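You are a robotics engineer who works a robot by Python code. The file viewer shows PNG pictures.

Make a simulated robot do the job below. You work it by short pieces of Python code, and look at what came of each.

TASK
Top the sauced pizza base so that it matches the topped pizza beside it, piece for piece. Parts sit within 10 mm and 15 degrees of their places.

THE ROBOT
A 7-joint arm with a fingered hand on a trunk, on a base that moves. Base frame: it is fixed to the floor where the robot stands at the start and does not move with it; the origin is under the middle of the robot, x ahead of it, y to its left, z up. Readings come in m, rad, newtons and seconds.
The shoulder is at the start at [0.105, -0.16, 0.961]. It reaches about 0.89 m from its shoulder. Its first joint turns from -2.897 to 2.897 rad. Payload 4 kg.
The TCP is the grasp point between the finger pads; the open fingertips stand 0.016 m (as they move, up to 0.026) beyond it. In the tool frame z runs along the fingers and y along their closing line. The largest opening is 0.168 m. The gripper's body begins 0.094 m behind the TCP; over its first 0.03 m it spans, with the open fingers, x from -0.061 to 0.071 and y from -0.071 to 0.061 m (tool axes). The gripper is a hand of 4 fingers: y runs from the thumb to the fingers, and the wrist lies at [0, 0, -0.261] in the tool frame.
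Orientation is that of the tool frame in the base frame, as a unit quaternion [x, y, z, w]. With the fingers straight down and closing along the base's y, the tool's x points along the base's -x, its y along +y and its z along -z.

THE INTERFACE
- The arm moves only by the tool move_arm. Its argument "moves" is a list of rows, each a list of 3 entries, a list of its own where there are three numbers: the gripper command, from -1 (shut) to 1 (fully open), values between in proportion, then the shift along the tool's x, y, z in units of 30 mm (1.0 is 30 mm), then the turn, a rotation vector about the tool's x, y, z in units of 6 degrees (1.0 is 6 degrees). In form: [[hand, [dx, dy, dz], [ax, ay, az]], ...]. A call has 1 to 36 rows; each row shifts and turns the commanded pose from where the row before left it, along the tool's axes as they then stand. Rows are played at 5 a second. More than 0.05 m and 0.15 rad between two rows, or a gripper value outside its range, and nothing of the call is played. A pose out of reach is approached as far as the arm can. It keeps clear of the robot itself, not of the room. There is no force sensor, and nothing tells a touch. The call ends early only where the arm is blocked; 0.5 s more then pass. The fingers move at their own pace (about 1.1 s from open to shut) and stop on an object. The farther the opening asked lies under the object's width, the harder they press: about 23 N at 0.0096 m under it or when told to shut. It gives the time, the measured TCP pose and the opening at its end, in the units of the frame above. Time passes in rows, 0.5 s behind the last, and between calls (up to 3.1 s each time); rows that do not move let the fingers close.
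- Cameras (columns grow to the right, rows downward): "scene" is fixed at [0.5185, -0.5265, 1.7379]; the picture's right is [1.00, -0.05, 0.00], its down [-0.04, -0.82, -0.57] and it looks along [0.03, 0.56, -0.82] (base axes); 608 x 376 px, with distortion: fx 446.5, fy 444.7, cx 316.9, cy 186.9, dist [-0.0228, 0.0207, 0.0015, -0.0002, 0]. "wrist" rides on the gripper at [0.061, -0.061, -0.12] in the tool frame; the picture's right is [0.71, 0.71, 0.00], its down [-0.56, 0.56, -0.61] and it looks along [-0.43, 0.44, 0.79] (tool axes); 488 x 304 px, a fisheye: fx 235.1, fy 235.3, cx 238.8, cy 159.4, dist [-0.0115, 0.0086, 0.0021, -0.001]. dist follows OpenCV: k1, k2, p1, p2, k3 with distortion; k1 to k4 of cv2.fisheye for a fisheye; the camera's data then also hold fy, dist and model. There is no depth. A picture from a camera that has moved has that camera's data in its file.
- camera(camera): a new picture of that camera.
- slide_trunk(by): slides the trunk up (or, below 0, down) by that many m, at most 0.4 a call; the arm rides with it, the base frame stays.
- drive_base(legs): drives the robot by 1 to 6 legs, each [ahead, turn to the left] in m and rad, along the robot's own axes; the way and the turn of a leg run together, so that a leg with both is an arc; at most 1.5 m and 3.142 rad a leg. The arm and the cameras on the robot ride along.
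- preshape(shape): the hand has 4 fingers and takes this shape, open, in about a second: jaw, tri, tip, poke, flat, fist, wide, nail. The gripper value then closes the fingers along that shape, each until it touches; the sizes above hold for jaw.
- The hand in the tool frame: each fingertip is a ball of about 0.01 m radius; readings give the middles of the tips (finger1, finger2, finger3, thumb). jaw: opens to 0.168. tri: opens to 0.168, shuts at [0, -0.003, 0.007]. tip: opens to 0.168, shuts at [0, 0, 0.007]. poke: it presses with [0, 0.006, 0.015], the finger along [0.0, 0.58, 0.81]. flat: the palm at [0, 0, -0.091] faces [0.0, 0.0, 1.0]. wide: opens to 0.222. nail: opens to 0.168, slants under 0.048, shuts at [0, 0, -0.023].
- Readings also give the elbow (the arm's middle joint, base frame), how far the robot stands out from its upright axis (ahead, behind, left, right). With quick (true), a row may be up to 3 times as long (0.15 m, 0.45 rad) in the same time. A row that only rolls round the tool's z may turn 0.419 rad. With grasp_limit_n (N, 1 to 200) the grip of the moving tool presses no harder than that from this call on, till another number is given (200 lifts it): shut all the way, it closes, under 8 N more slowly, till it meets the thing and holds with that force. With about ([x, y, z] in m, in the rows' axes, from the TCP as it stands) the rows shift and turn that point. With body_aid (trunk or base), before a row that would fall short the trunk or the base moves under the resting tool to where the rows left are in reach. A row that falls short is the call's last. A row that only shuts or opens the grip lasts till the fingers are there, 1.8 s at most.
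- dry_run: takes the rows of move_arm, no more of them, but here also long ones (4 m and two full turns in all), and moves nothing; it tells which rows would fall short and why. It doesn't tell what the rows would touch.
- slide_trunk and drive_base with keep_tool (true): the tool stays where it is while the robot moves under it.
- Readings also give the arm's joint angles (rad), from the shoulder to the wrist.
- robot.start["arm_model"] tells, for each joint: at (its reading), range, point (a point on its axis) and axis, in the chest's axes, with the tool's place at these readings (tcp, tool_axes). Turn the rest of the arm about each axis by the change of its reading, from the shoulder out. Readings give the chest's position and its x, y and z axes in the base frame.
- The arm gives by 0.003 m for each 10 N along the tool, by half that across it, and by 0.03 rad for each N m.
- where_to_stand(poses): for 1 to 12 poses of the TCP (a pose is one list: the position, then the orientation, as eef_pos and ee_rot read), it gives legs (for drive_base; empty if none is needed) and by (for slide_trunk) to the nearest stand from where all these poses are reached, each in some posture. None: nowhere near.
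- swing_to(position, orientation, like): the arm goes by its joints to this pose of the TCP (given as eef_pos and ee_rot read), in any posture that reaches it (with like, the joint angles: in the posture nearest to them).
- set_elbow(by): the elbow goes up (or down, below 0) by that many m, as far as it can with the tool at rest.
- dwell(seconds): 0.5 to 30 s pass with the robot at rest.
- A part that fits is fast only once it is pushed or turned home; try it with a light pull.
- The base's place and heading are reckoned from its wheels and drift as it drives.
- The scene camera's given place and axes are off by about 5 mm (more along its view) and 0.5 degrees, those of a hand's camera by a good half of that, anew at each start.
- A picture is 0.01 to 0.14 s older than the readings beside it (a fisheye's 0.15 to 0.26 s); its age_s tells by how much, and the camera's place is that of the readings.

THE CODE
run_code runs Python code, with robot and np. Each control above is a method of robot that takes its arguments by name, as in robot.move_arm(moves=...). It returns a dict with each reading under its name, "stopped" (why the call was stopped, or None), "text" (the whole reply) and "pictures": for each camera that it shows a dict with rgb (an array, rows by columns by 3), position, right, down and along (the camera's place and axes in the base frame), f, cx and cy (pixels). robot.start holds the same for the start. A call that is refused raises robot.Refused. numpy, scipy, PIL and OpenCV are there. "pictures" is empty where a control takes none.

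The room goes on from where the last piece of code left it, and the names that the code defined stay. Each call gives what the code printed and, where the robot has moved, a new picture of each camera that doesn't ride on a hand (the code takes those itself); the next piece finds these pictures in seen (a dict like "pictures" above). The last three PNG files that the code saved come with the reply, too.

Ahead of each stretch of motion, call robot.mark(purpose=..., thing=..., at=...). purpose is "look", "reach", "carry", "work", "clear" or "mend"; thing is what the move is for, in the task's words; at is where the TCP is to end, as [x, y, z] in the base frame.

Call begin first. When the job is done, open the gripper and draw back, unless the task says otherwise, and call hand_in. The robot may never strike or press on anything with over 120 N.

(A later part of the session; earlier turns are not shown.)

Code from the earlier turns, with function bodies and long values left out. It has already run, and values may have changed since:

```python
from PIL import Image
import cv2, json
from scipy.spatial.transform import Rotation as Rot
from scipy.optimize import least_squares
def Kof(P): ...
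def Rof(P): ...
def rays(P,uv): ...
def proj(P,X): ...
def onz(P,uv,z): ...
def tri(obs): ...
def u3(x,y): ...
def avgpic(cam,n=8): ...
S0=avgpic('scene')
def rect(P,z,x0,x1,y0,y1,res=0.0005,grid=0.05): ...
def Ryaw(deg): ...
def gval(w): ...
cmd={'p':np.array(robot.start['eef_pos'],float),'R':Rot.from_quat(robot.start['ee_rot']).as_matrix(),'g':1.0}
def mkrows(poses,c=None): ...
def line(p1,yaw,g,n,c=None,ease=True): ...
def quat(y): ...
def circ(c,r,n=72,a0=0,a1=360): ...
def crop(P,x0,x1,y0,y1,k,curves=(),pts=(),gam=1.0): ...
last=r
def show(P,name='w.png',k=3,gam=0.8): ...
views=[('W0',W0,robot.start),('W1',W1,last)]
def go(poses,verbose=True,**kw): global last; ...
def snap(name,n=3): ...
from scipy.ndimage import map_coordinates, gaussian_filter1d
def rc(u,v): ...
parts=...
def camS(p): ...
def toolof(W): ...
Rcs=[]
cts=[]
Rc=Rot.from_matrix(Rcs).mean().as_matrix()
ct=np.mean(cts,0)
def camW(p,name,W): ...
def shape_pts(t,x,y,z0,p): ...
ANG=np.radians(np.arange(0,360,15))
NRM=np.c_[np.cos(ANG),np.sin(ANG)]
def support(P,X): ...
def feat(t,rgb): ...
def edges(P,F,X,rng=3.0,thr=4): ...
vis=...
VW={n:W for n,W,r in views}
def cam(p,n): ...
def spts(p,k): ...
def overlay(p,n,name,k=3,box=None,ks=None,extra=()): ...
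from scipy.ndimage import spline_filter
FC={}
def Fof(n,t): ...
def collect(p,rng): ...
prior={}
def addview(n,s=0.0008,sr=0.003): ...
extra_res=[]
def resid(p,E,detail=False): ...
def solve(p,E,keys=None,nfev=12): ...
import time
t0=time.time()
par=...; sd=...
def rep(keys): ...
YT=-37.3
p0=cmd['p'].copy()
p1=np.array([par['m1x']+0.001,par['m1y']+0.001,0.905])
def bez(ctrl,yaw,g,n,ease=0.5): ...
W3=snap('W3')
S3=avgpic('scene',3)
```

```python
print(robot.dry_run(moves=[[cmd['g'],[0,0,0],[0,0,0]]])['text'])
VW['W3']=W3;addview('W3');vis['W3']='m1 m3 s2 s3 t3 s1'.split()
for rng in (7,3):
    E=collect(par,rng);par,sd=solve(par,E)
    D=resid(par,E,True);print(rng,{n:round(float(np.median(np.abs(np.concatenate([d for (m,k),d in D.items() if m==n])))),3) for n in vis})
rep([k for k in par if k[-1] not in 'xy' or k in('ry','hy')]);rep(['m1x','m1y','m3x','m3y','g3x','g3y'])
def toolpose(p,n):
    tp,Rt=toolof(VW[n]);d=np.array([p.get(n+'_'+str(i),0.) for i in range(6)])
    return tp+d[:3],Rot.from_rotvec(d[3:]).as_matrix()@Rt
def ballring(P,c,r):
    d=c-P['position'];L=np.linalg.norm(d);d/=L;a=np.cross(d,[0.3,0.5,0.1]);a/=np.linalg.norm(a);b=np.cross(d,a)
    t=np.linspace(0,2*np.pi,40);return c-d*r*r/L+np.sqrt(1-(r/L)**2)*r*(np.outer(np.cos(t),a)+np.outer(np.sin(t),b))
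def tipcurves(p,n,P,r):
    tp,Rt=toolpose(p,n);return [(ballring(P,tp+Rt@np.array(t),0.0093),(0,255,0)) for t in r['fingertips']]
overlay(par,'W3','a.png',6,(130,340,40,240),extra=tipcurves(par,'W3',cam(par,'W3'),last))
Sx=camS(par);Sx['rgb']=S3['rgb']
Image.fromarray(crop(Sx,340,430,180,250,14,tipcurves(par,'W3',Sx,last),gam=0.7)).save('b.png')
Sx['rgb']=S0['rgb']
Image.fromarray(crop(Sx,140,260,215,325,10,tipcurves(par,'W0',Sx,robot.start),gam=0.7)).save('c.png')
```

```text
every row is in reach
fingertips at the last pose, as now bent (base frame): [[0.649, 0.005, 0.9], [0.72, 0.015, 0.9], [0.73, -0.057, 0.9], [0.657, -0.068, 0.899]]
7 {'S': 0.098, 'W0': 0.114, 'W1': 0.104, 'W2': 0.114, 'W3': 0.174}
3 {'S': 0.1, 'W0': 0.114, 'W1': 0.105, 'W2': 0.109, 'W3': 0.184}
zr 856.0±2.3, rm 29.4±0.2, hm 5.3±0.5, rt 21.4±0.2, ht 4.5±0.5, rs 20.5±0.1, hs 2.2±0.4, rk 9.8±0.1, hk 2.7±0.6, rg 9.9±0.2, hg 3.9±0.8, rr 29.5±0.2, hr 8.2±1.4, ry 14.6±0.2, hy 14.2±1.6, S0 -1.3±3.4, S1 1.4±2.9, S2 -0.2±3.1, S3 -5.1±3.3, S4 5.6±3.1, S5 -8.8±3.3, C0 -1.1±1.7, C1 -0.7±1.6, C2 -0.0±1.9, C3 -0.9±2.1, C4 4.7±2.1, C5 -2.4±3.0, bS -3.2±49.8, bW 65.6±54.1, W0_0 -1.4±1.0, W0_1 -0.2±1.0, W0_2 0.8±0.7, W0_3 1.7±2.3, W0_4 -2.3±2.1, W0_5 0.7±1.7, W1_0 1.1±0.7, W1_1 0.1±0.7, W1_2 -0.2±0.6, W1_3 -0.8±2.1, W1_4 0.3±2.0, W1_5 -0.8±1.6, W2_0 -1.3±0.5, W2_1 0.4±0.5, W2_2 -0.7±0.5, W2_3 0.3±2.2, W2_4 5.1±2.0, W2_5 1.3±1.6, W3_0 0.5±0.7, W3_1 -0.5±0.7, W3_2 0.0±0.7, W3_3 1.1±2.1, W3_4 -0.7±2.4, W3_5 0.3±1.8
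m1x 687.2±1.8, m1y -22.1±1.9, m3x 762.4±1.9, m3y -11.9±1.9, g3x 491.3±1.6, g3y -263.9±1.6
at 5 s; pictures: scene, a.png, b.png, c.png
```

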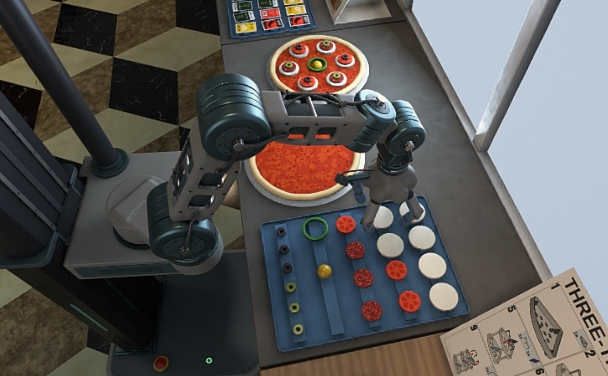

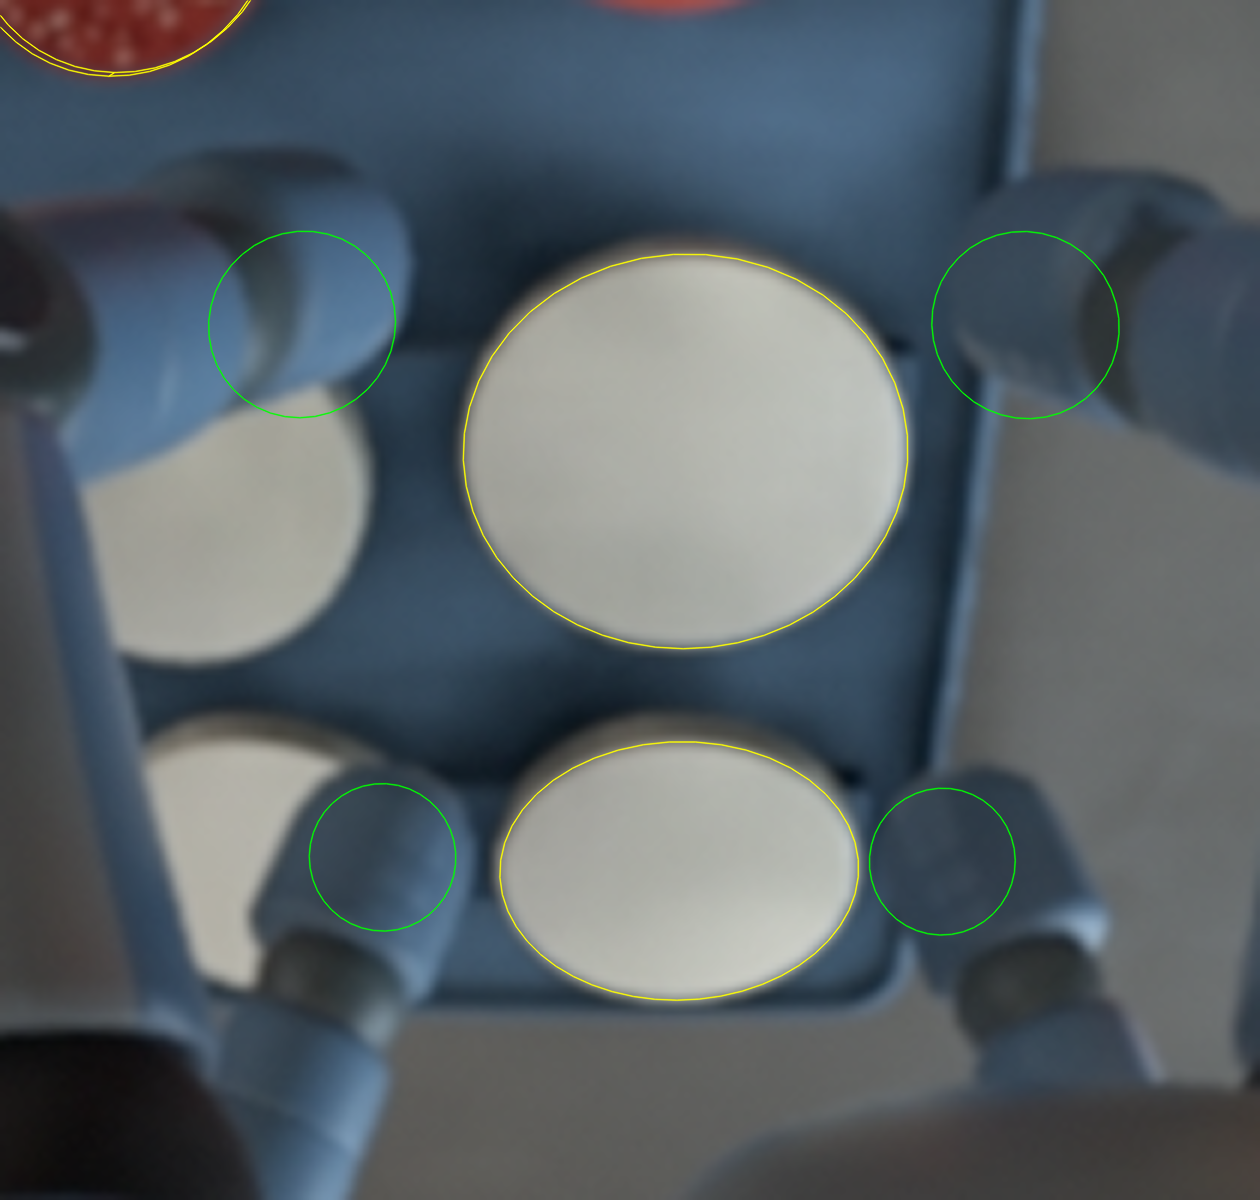

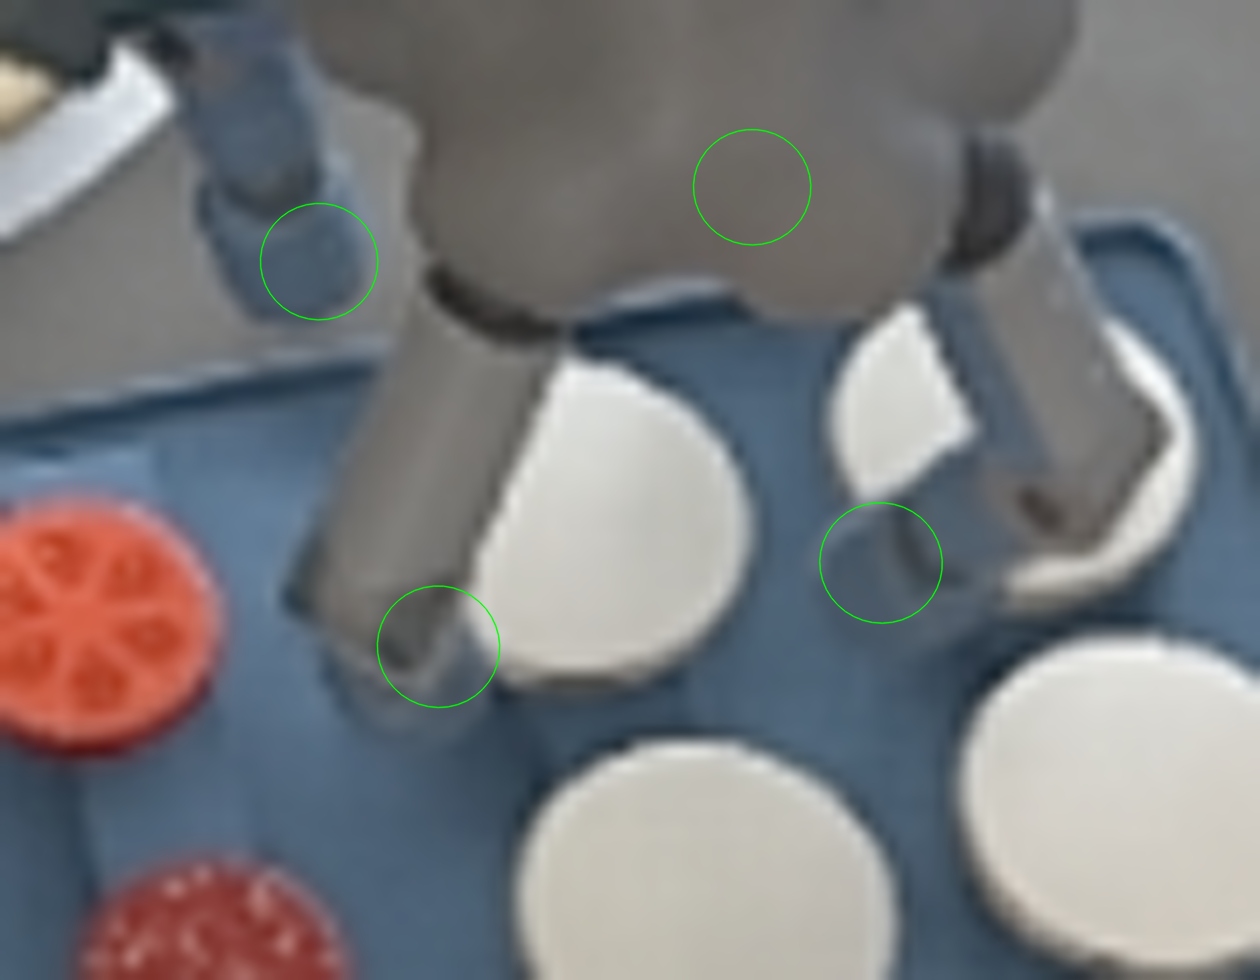

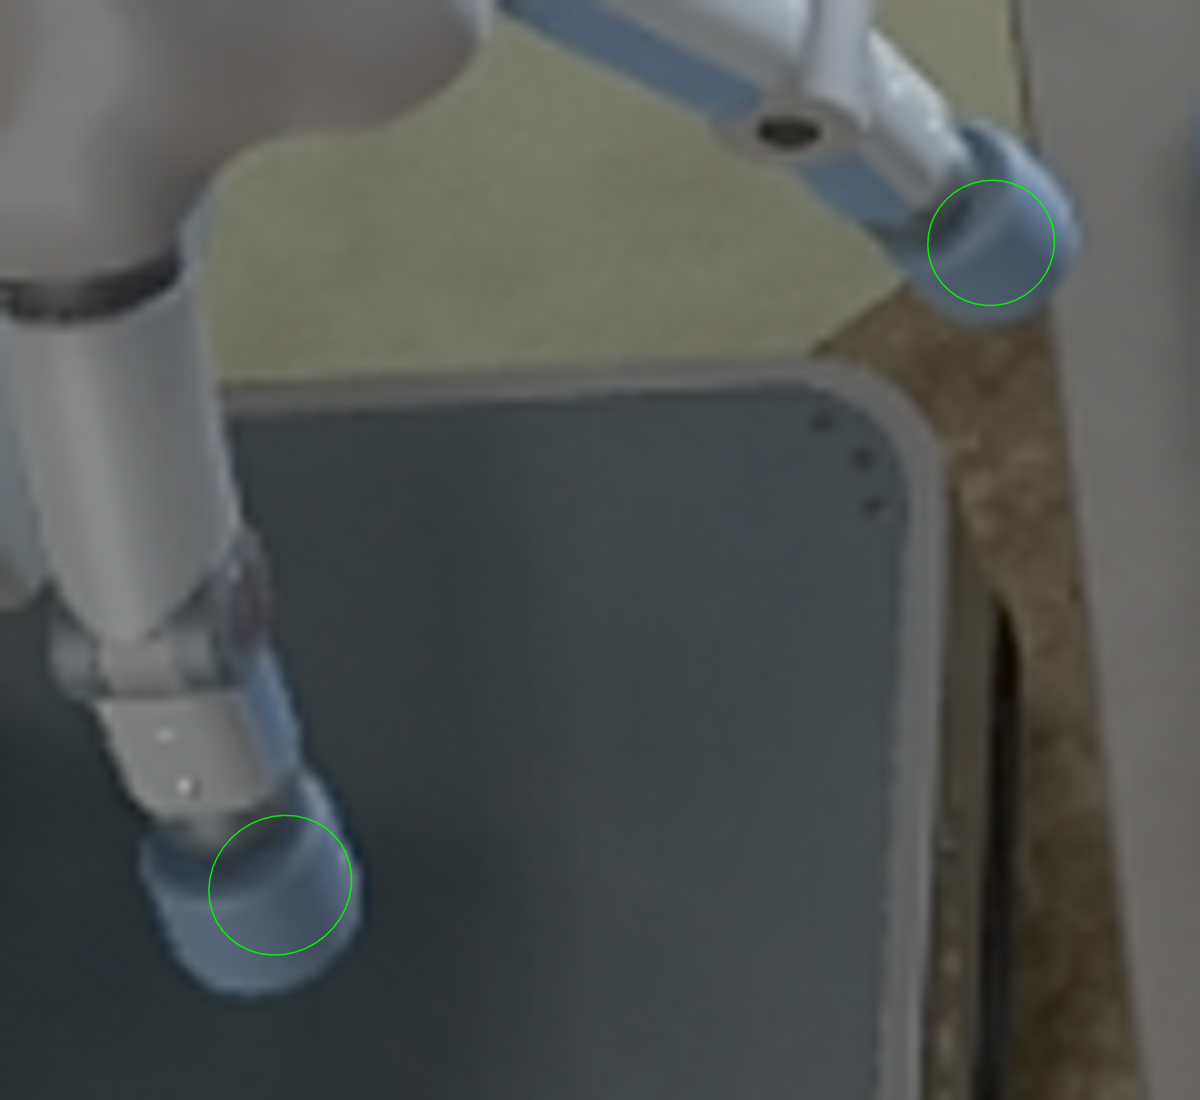

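```python
th=np.radians(7.66);eu=np.array([np.cos(th),np.sin(th),0]);ev=np.array([-np.sin(th),np.cos(th),0])
def samp(P,X):
    uv=proj(P,X.reshape(-1,3));return np.stack([map_coordinates(np.asarray(P['rgb'],float)[...,c],[uv[:,1],uv[:,0]],order=3,mode='nearest') for c in range(3)],-1).reshape(*X.shape[:-1],3)
o=np.array([par['m1x'],par['m1y'],par['zr']])
tiles=[]
for n in ('S','W1','W2','W3'):
    P=cam(par,n);U,V=np.meshgrid(np.arange(-0.13,0.13,0.0002),np.arange(0.065,0.005,-0.0002))
    im=np.clip(255*(np.clip(samp(P,o+U[...,None]*eu+V[...,None]*ev),0,255)/255)**0.7*1.2,0,255).astype(np.uint8).copy()
    for v in (0.02,0.03,0.04,0.05): 
        y=int((0.065-v)/0.0002);cv2.line(im,(0,y),(1300,y),(255,255,0),1) if 0 else None
        for x in (0,420,840,1260): cv2.line(im,(x,y),(x+30,y),(255,255,0),1);cv2.putText(im,'%d'%(v*1000),(x,y-2),0,0.4,(255,255,0))
    tiles.append(im);d=P['position']-o;print(n,d@eu,d@ev,d[2])
Image.fromarray(np.vstack(tiles)).save('a.png')
# pizza, rectified from all views
tiles=[]
for n in ('S','W0','W1','W2','W3'):
    tiles.append(rect(cam(par,n),0.857,0.35,0.70,-0.01,0.34,0.0007))
tiles=[t[:500,:500] for t in tiles]
Image.fromarray(np.vstack([np.hstack(tiles[:3]),np.hstack(tiles[3:]+[tiles[0]*0])])).save('b.png')
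```

```text
S -0.23560253905256215 -0.4757898458086255 0.8816739369519493
W1 -0.34379599066885247 -0.2051326714003735 0.4169771648964662
W2 -0.22766320989170602 -0.10820755345951029 0.2750388884632615
W3 -0.0855866530968894 -0.005153119192491115 0.1710741860074243
at 5 s; pictures: a.png, b.png
```

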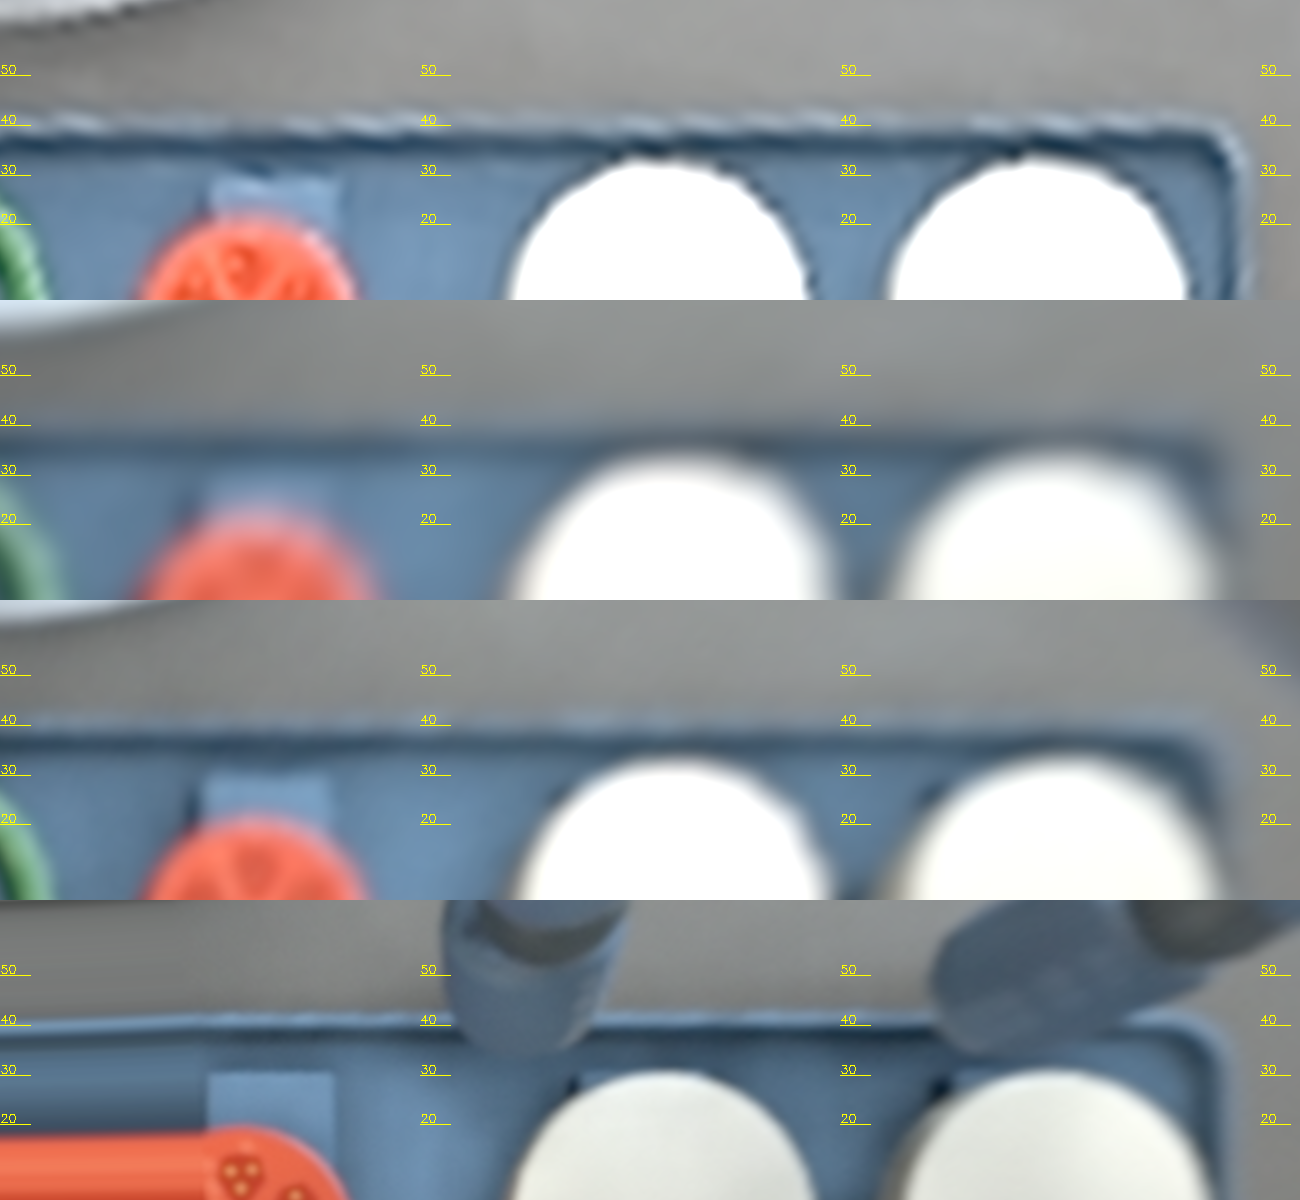

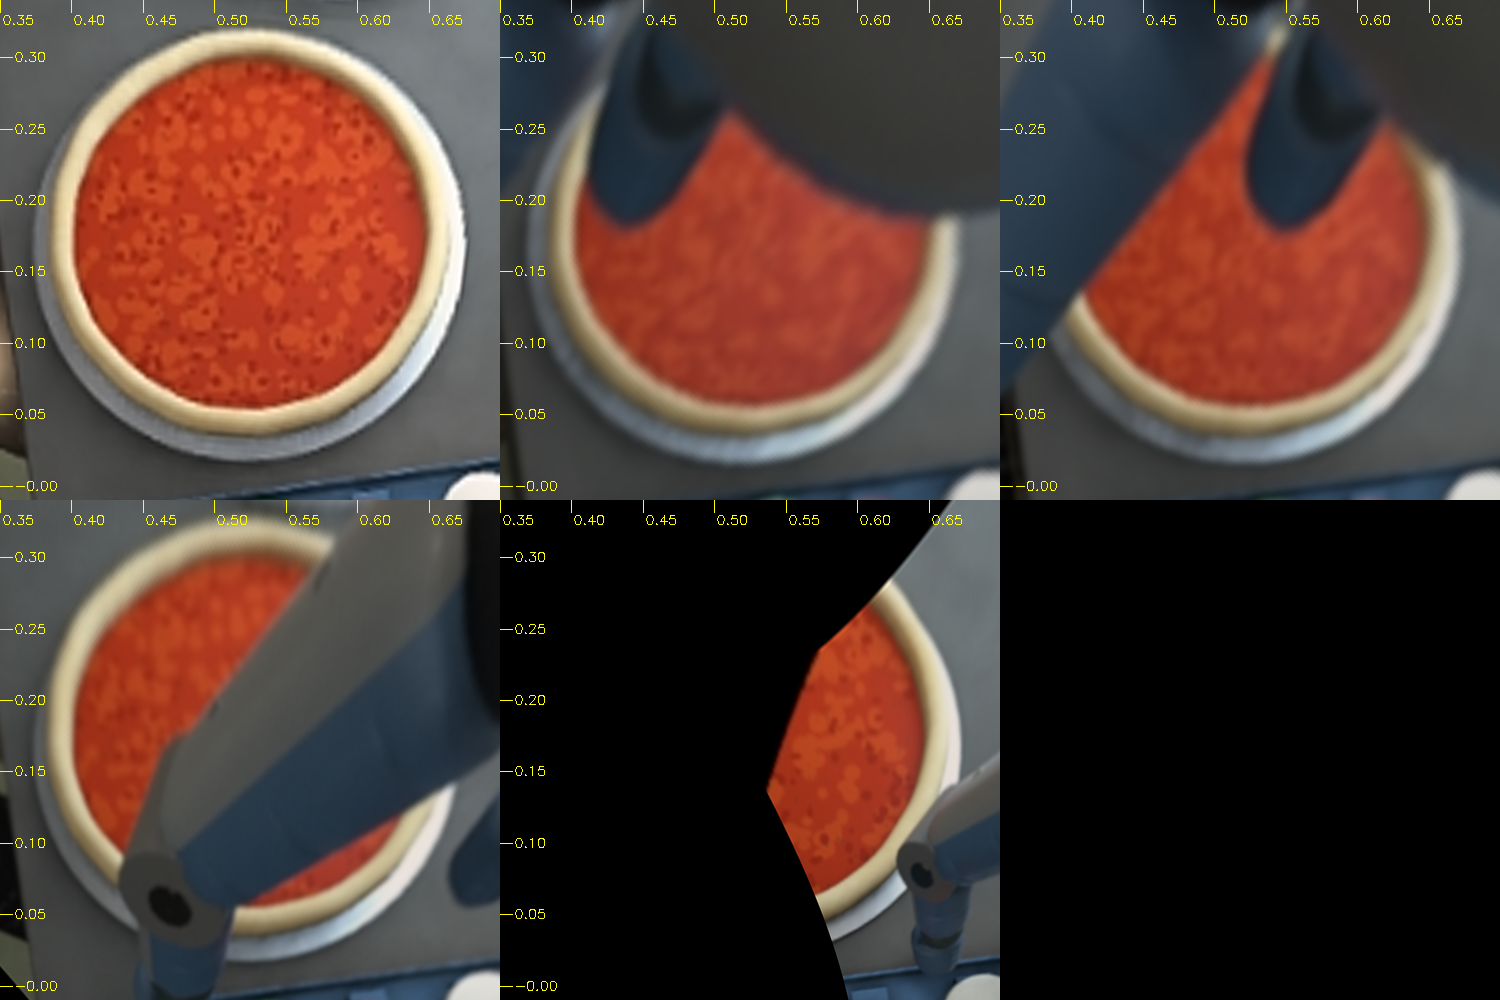

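```python
from scipy.ndimage import gaussian_filter
def hp(a,s1=2,s2=12): return gaussian_filter(a,s1)-gaussian_filter(a,s2)
def patch(P,c,z,h=0.025,res=0.0005):
    X,Y=np.meshgrid(np.arange(-h,h,res)+c[0],np.arange(-h,h,res)+c[1]);return hp(samp(P,np.stack([X,Y,np.full_like(X,z)],-1))[...,1],3,12)
def ncc(a,b): a=a-a.mean();b=b-b.mean();return (a*b).sum()/np.sqrt((a*a).sum()*(b*b).sum())
for n,c in (('W3',(0.595,0.14)),('W3',(0.6,0.19)),('W2',(0.45,0.21)),('W1',(0.55,0.11))):
    zs=np.arange(0.835,0.87,0.001);v=[ncc(patch(cam(par,'S'),c,z),patch(cam(par,n),c,z)) for z in zs];print(n,c,zs[np.argmax(v)].round(4),np.max(v).round(2))
# crust torus fit
def torus_sil(P,c,R,a,inner,ang):
    # points on the torus where the view grazes it (inner or outer side)
    e=np.c_[np.cos(ang),np.sin(ang),0*ang];C=np.array(c)+R*e;t=np.c_[-np.sin(ang),np.cos(ang),0*ang]
    d=C-P['position'];n=np.cross(t,d);n/=np.linalg.norm(n,axis=1,keepdims=True)
    n*=np.sign((n*e).sum(1))[:,None]*(-1 if inner else 1)
    return C+a*n
AA=np.radians(np.arange(0,360,5))
def pizza_curves(P,q,pre):
    c=[q[pre+'x'],q[pre+'y'],q['zc']]
    Xi=torus_sil(P,c,q['Rc'],q['ac'],True,AA);Xo=torus_sil(P,c,q['Rc'],q['ac'],False,AA)
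    dz=q['zs']-q['zc'];rs=q['Rc']-np.sqrt(max(q['ac']**2-dz**2,1e-8))
    Xs=np.c_[c[0]+rs*np.cos(AA),c[1]+rs*np.sin(AA),np.full(len(AA),q['zs'])]
    Xi=np.where((Xi[:,2]<q['zs'])[:,None],Xs,Xi)
    Xp=np.c_[c[0]+q['Rp']*np.cos(AA),c[1]+q['Rp']*np.sin(AA),np.full(len(AA),q['zp'])]
    return Xi,Xo,Xp
def cedges(P,F,X,rng,thr,sign=-1):
    uv=proj(P,X);tg=np.roll(uv,-1,0)-np.roll(uv,1,0);n=np.c_[tg[:,1],-tg[:,0]];n/=np.linalg.norm(n,axis=1,keepdims=True)
    n*=np.sign(((uv-uv.mean(0))*n).sum(1))[:,None];ts=np.arange(-rng-2,rng+2.01,0.25);out=[]
    for j in range(len(uv)):
        q=uv[j]+ts[:,None]*n[j]
        if q.min()<2 or q[:,0].max()>F.shape[1]-3 or q[:,1].max()>F.shape[0]-3: continue
        v=map_coordinates(F,[q[:,1],q[:,0]],order=3,mode='nearest');g=gaussian_filter1d(v,1.5,order=1,mode='nearest')*4
        g=np.abs(g) if sign==0 else sign*g
        i=np.argmax(np.where(np.abs(ts)<=rng,g,-1e9))
        if g[i]<thr or abs(ts[i])>=rng: continue
        out.append((j,*(uv[j]+ts[i]*n[j]),*n[j]))
    return np.array(out).reshape(-1,5)
pz=dict(Bx=0.524,By=0.178,Mx=0.576,My=0.515,zc=0.856,zs=0.854,Rc=0.132,ac=0.008,Rp=0.152,zp=0.845)
pv=[('S','B'),('S','M'),('W0','B'),('W1','B'),('W2','B'),('W2','M'),('W3','B')]
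def fitpizza(pz,rngs=(4,2.5,2)):
    C={n:cam(par,n) for n,_ in pv}
    for rng in rngs:
        EE=[]
        for n,pre in pv:
            im=np.asarray(C[n]['rgb'],float);Xi,Xo,Xp=pizza_curves(C[n],pz,pre)
            EE.append((n,pre,0,cedges(C[n],im[...,0]-im[...,1],Xi,rng,12)))
            EE.append((n,pre,1,cedges(C[n],im[...,1]-im[...,2],Xo,rng,6)))
        ks=[k for k in pz if k not in('Rp','zp')]
        def f(x):
            q=dict(pz);q.update(zip(ks,x));o=[]
            for n,pre,i,e in EE:
                if len(e): uv=proj(C[n],pizza_curves(C[n],q,pre)[i])[e[:,0].astype(int)];o.append(((uv-e[:,1:3])*e[:,3:]).sum(1))
            return np.concatenate(o)
        s=least_squares(f,[pz[k] for k in ks],loss='cauchy',f_scale=0.4,x_scale=0.002);pz=dict(pz);pz.update(zip(ks,s.x))
        print({k:round(float(v),4) for k,v in pz.items()},np.median(np.abs(s.fun)).round(3),len(s.fun))
    return pz
pz=fitpizza(pz)
P=cam(par,'S');cs=[(X,(0,255,255)) for pre in 'BM' for X in pizza_curves(P,pz,pre)[:2]]
Image.fromarray(crop(P,235,380,25,215,7,cs)).save('a.png')
P=cam(par,'W2');cs=[(X,(0,255,255)) for pre in 'BM' for X in pizza_curves(P,pz,pre)[:2]]
Image.fromarray(crop(P,310,488,50,250,6,cs)).save('b.png')
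P=cam(par,'W3');cs=[(X,(0,255,255)) for pre in 'B' for X in pizza_curves(P,pz,pre)[:2]]
Image.fromarray(crop(P,330,488,0,150,6,cs)).save('c.png')
```

```text
W3 (0.595, 0.14) 0.86 0.97
W3 (0.6, 0.19) 0.859 0.96
W2 (0.45, 0.21) 0.858 0.88
W1 (0.55, 0.11) 0.855 0.86
{'Bx': 0.5227, 'By': 0.175, 'Mx': 0.5761, 'My': 0.5013, 'zc': 0.8582, 'zs': 0.8577, 'Rc': 0.1309, 'ac': 0.0082, 'Rp': 0.152, 'zp': 0.845} 0.246 692
{'Bx': 0.5227, 'By': 0.175, 'Mx': 0.576, 'My': 0.5011, 'zc': 0.8583, 'zs': 0.8577, 'Rc': 0.131, 'ac': 0.0082, 'Rp': 0.152, 'zp': 0.845} 0.258 694
{'Bx': 0.5227, 'By': 0.175, 'Mx': 0.576, 'My': 0.5012, 'zc': 0.8583, 'zs': 0.8577, 'Rc': 0.131, 'ac': 0.0082, 'Rp': 0.152, 'zp': 0.845} 0.254 693
at 5 s; pictures: a.png, b.png, c.png
```

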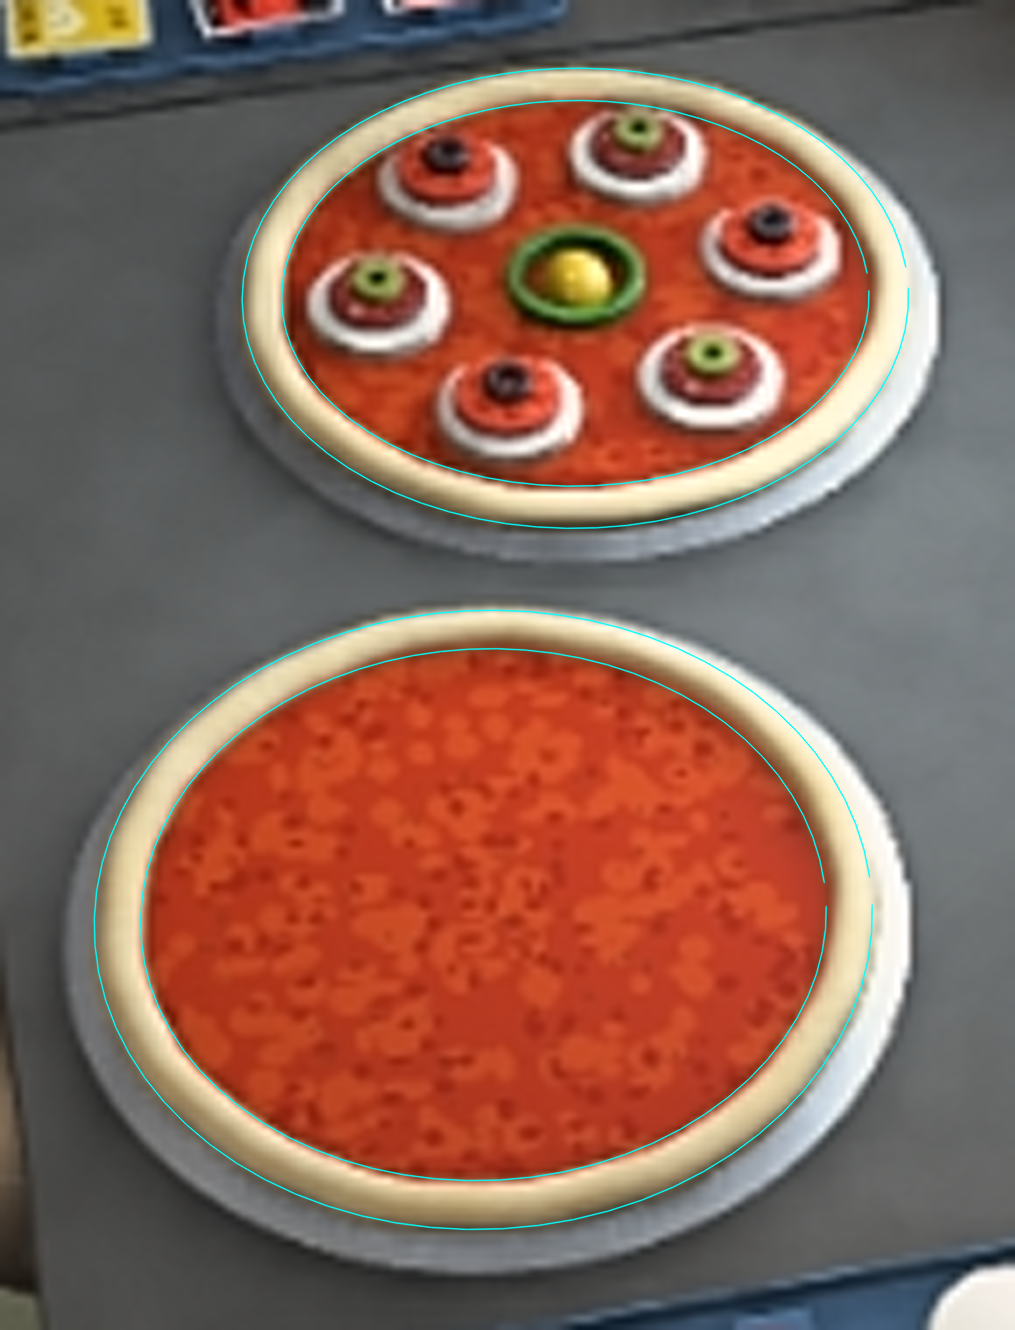

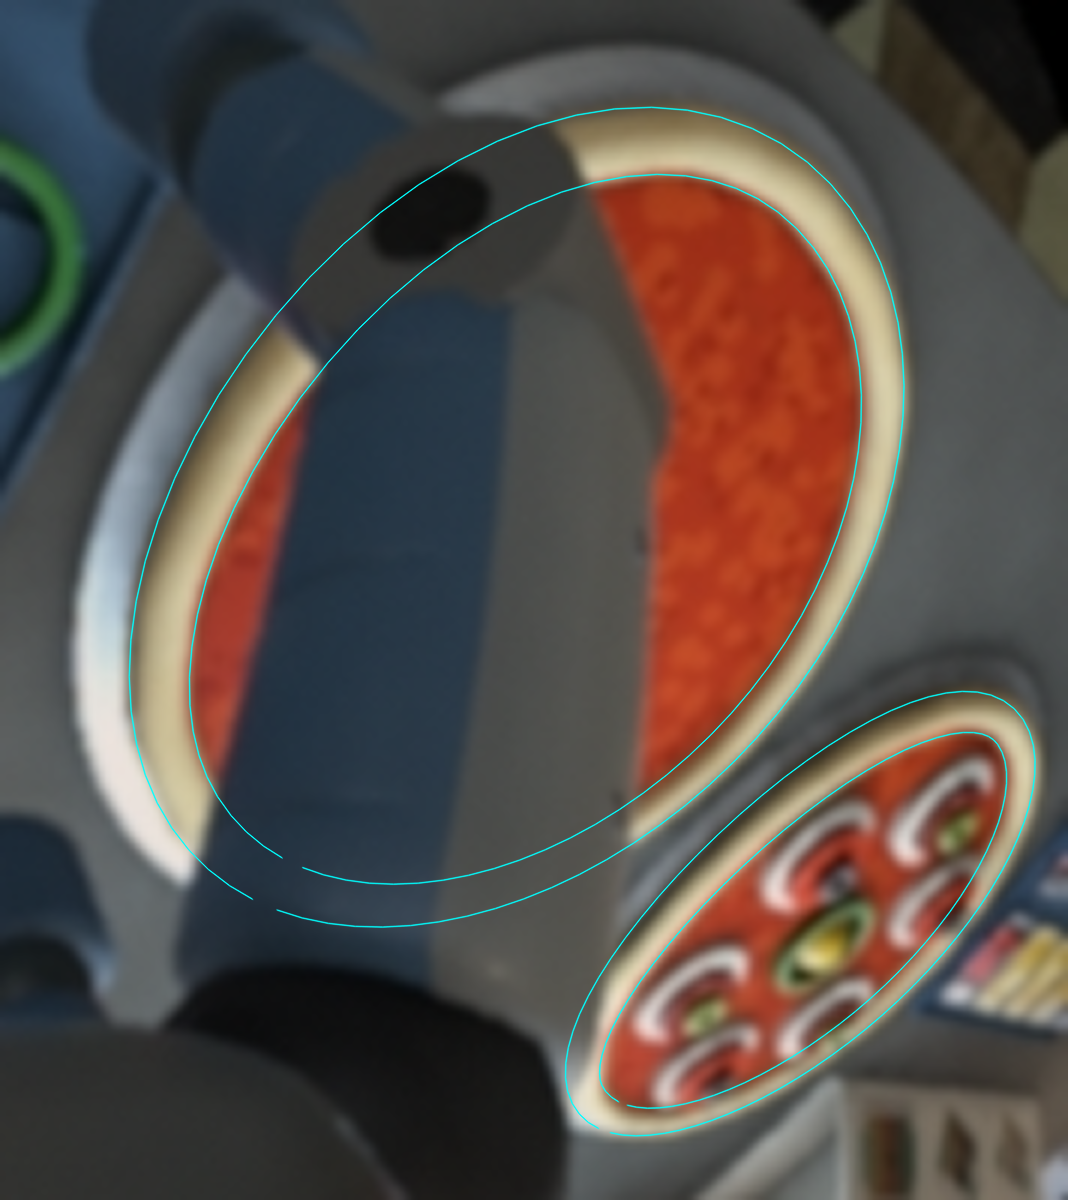

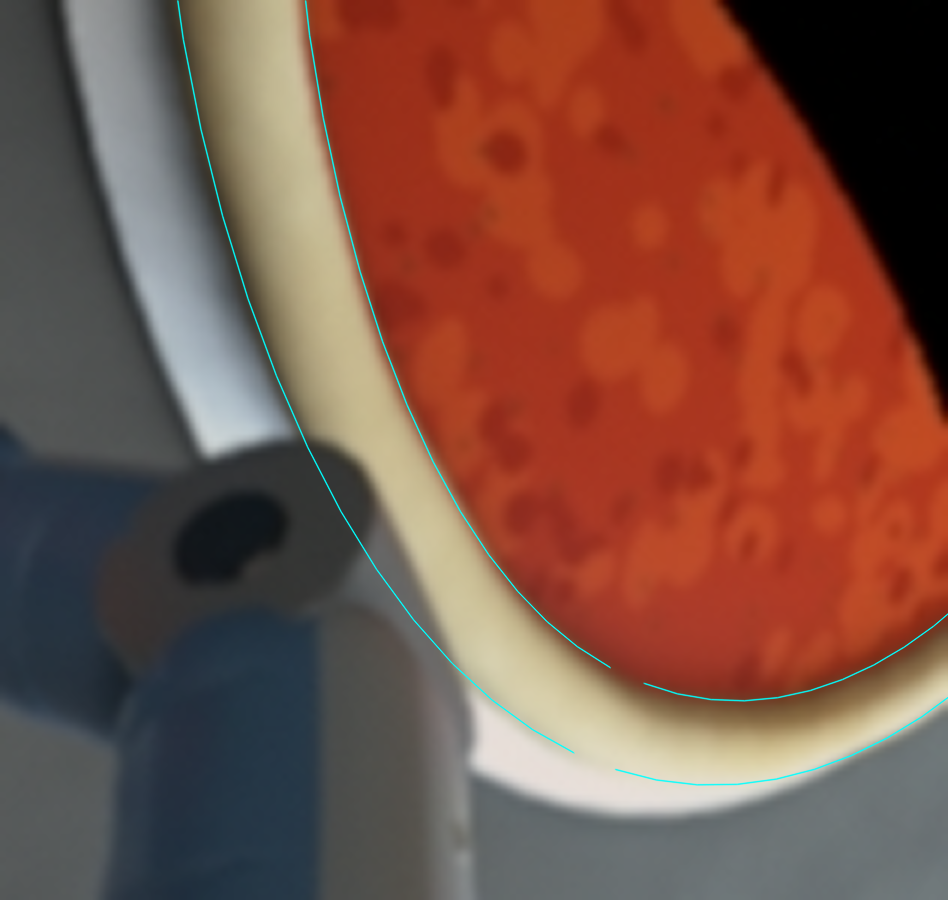

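```python
P=cam(par,'S');im=np.asarray(P['rgb'],float)
M=np.array([pz['Mx'],pz['My']])
def fitcirc(P,F,c,r,z,rng=2,thr=5,freer=False,sel=None):
    c=np.array(c,float)
    for it in range(3):
        X=lambda c,r:np.c_[c[0]+r*np.cos(AA),c[1]+r*np.sin(AA),np.full(len(AA),z)]
        e=cedges(P,F,X(c,r),rng,thr)
        if sel is not None: e=e[sel(np.degrees(AA[e[:,0].astype(int)]))]
        f=lambda x:((proj(P,X(x[:2],x[2] if freer else r))[e[:,0].astype(int)]-e[:,1:3])*e[:,3:]).sum(1)
        s=least_squares(f,[*c,r],loss='cauchy',f_scale=0.3,x_scale=0.002);c=s.x[:2]
        if freer: r=s.x[2]
    return c,r,np.median(np.abs(s.fun)),len(e)
cs=[];lay=[]
for i in range(6):
    a=np.radians(7.7+60*i);c0=M+0.084*np.array([np.cos(a),np.sin(a)])
    c,r,m,n=fitcirc(P,im[...,2],c0,0.0294,pz['zs']+0.006,thr=15,freer=True)
    d=c-M;lay.append(d);print(i,(d*1000).round(1),'R %.1f ang %.1f r %.1f'%(np.hypot(*d)*1000,np.degrees(np.arctan2(d[1],d[0]))%360,r*1000),round(m,2),n)
    cs.append((circ([*c,pz['zs']+0.006],r),(0,0,255)))
    cs.append((circ([*c,pz['zs']+0.011],0.021),(0,255,255)));cs.append((circ([*c,pz['zs']+0.018],0.01),(255,255,0)))
print('mean',np.mean(lay,0)*1000)
c,r,m,n=fitcirc(P,im[...,1]-im[...,0],M,0.0295,pz['zs']+0.004,freer=True);print('ring',(c-M)*1000,r,m,n)
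cs.append((circ([*c,pz['zs']+0.004],r),(255,255,255)));cs.append((shape_pts('y',*M,pz['zs'],par),(0,0,255)))
Image.fromarray(crop(P,270,365,33,100,15,cs)).save('a.png')
```

```text
0 [83.4 12.6] R 84.3 ang 8.6 r 29.4 0.22 72
1 [32.2 78.3] R 84.6 ang 67.6 r 29.2 0.03 72
2 [-50.3  66.2] R 83.1 ang 127.2 r 29.5 0.24 63
3 [-82.2 -10.3] R 82.9 ang 187.1 r 29.5 0.23 72
4 [-31. -76.] R 82.0 ang 247.8 r 29.4 0.03 71
5 [ 51.4 -64.6] R 82.6 ang 308.5 r 29.6 0.22 72
mean [0.5941 1.0364]
ring [0.4812 1.2307] 0.03109001941339594 0.25550932287622274 72
at 5 s; pictures: a.png
```

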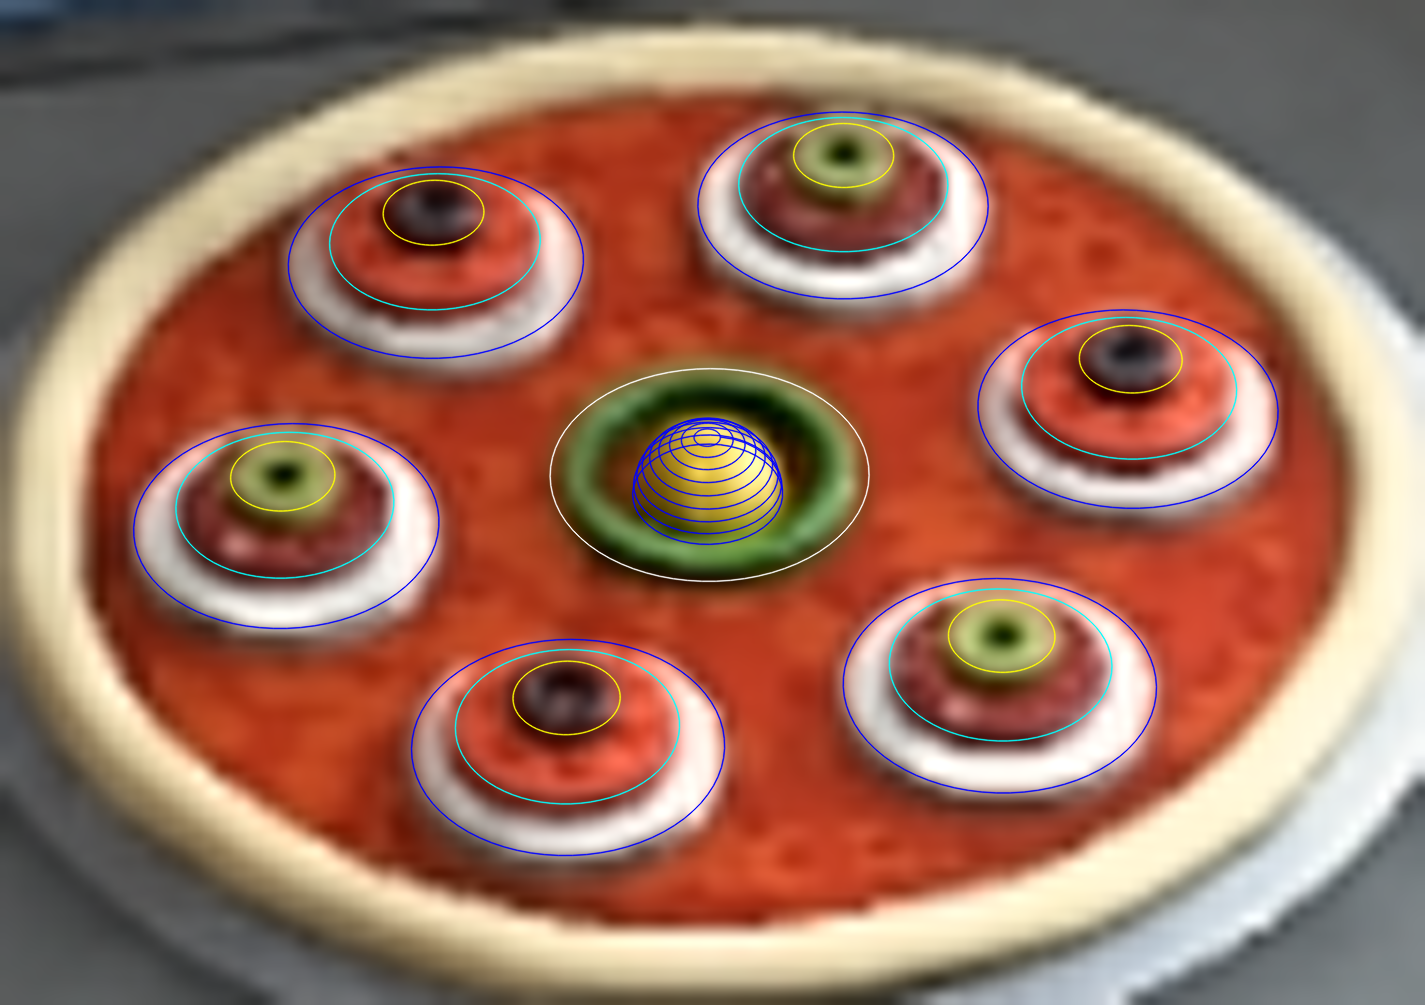

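```python
r=robot.camera(camera='wrist');print({k:v for k,v in r.items() if k!='pictures'});Wn=r['pictures']['wrist']
print(Wn['position'],W3['position'],Wn['age_s'],W3['age_s'])
d=np.abs(Wn['rgb'].astype(float)-W3['rgb']).mean(2);print(d.mean(),np.percentile(d,99.5))
Image.fromarray(np.clip(d*10,0,255).astype(np.uint8)).resize((976,608)).save('a.png')
print(last['text'])
```

```text
{'stopped': None, 'text': 'taken', 'taken': ''}
[ 0.6023 -0.0368  1.0271] [ 0.6023 -0.0368  1.0271] 0.186 0.186
2.512198461006123 10.111111958821615
time_s: 4.8
eef_pos: [0.6884, -0.0261, 0.9064]
ee_rot: [0.32, 0.947, 0.0, -0.002]
opening: 0.0828
shape: jaw
fingertips: [[0.0506, -0.0006, 0.0059], [0.0, 0.0503, 0.006], [-0.0496, -0.0001, 0.0063], [0.0, -0.0505, 0.0069]]
joint angles: [0.705, -0.915, 0.387, 1.674, 0.0, 1.082, -0.71]
elbow: [0.4272, -0.0809, 1.2711]
joints allow a turn about the tool's z of: [3.84, -2.269]
trunk travel left (down, up): [-0.525, 0.065]
robot x, y, heading: [0.1092, -0.0005, 0.002]
stands out: [0.657, 0.255, 0.267, 0.267]
chest position: [0.1094, -0.0003, 1.0417]
chest axes: [[1.0, -0.0019, 0.0002], [0.0019, 1.0, 0.0001], [-0.0002, -0.0001, 1.0]]
at 5 s; pictures: a.png
```

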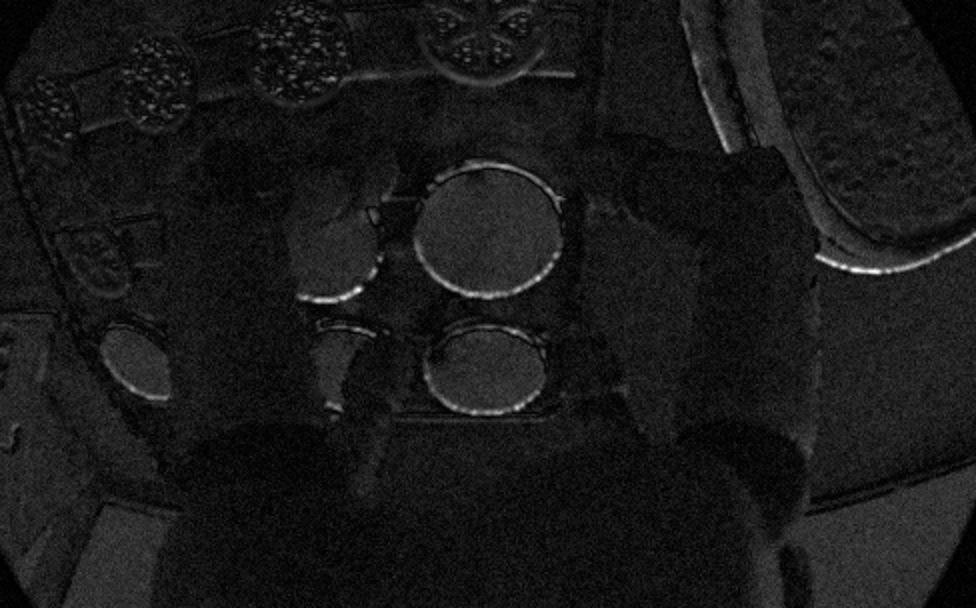

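```python
def resnap(name,n=3):
    P=snap(name,n);VW[name]=P
    for k in list(FC):
        if k[0]==name: del FC[k]
    addview(name);return P
W3=resnap('W3')
cmd['p']=cmd['p']+[-0.0002,-0.0022,0.0008]
tgt=np.array([par['m1x'],par['m1y'],0.8685])
robot.mark(purpose='reach',thing='mozzarella slice',at=tgt.round(4).tolist())
r=go(line(tgt,YT,gval(0.080),4))
```

```text
t 6.2 stop None pos [0.688, -0.0215, 0.8745] err mm [0.8 0.6 6. ] rot err [ 0.0127 -0.     -0.0007] open 0.0781
   tips [[0.047, -0.0002, 0.0059], [0.0, 0.048, 0.0059], [-0.0484, 0.0005, 0.0068], [-0.0006, -0.0491, 0.0071]] 
   q [0.745, -0.965, 0.454, 1.691, -0.021, 0.995, -0.686] chest z 1.0407
at 6 s; pictures: scene
```

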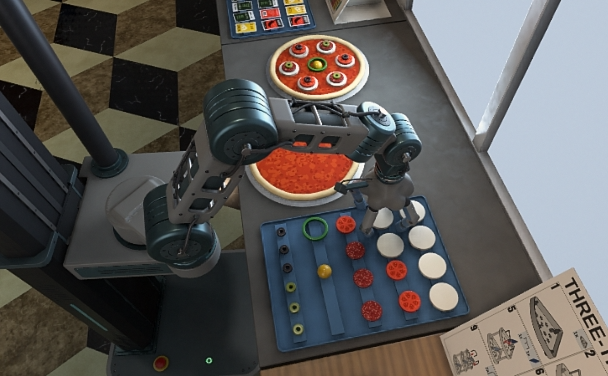

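```python
W4=resnap('W4');vis['W4']=['m1']
print(robot.dry_run(moves=[[cmd['g'],[0,0,0],[0,0,0]]])['text'])
overlay(par,'W4','a.png',6,(130,340,40,240),ks=['m1','m2','m3'],extra=tipcurves(par,'W4',cam(par,'W4'),last))
```

```text
every row is in reach
fingertips at the last pose, as now bent (base frame): [[0.651, 0.007, 0.862], [0.717, 0.016, 0.862], [0.727, -0.052, 0.861], [0.658, -0.061, 0.861]]
at 6 s; pictures: scene, a.png
```

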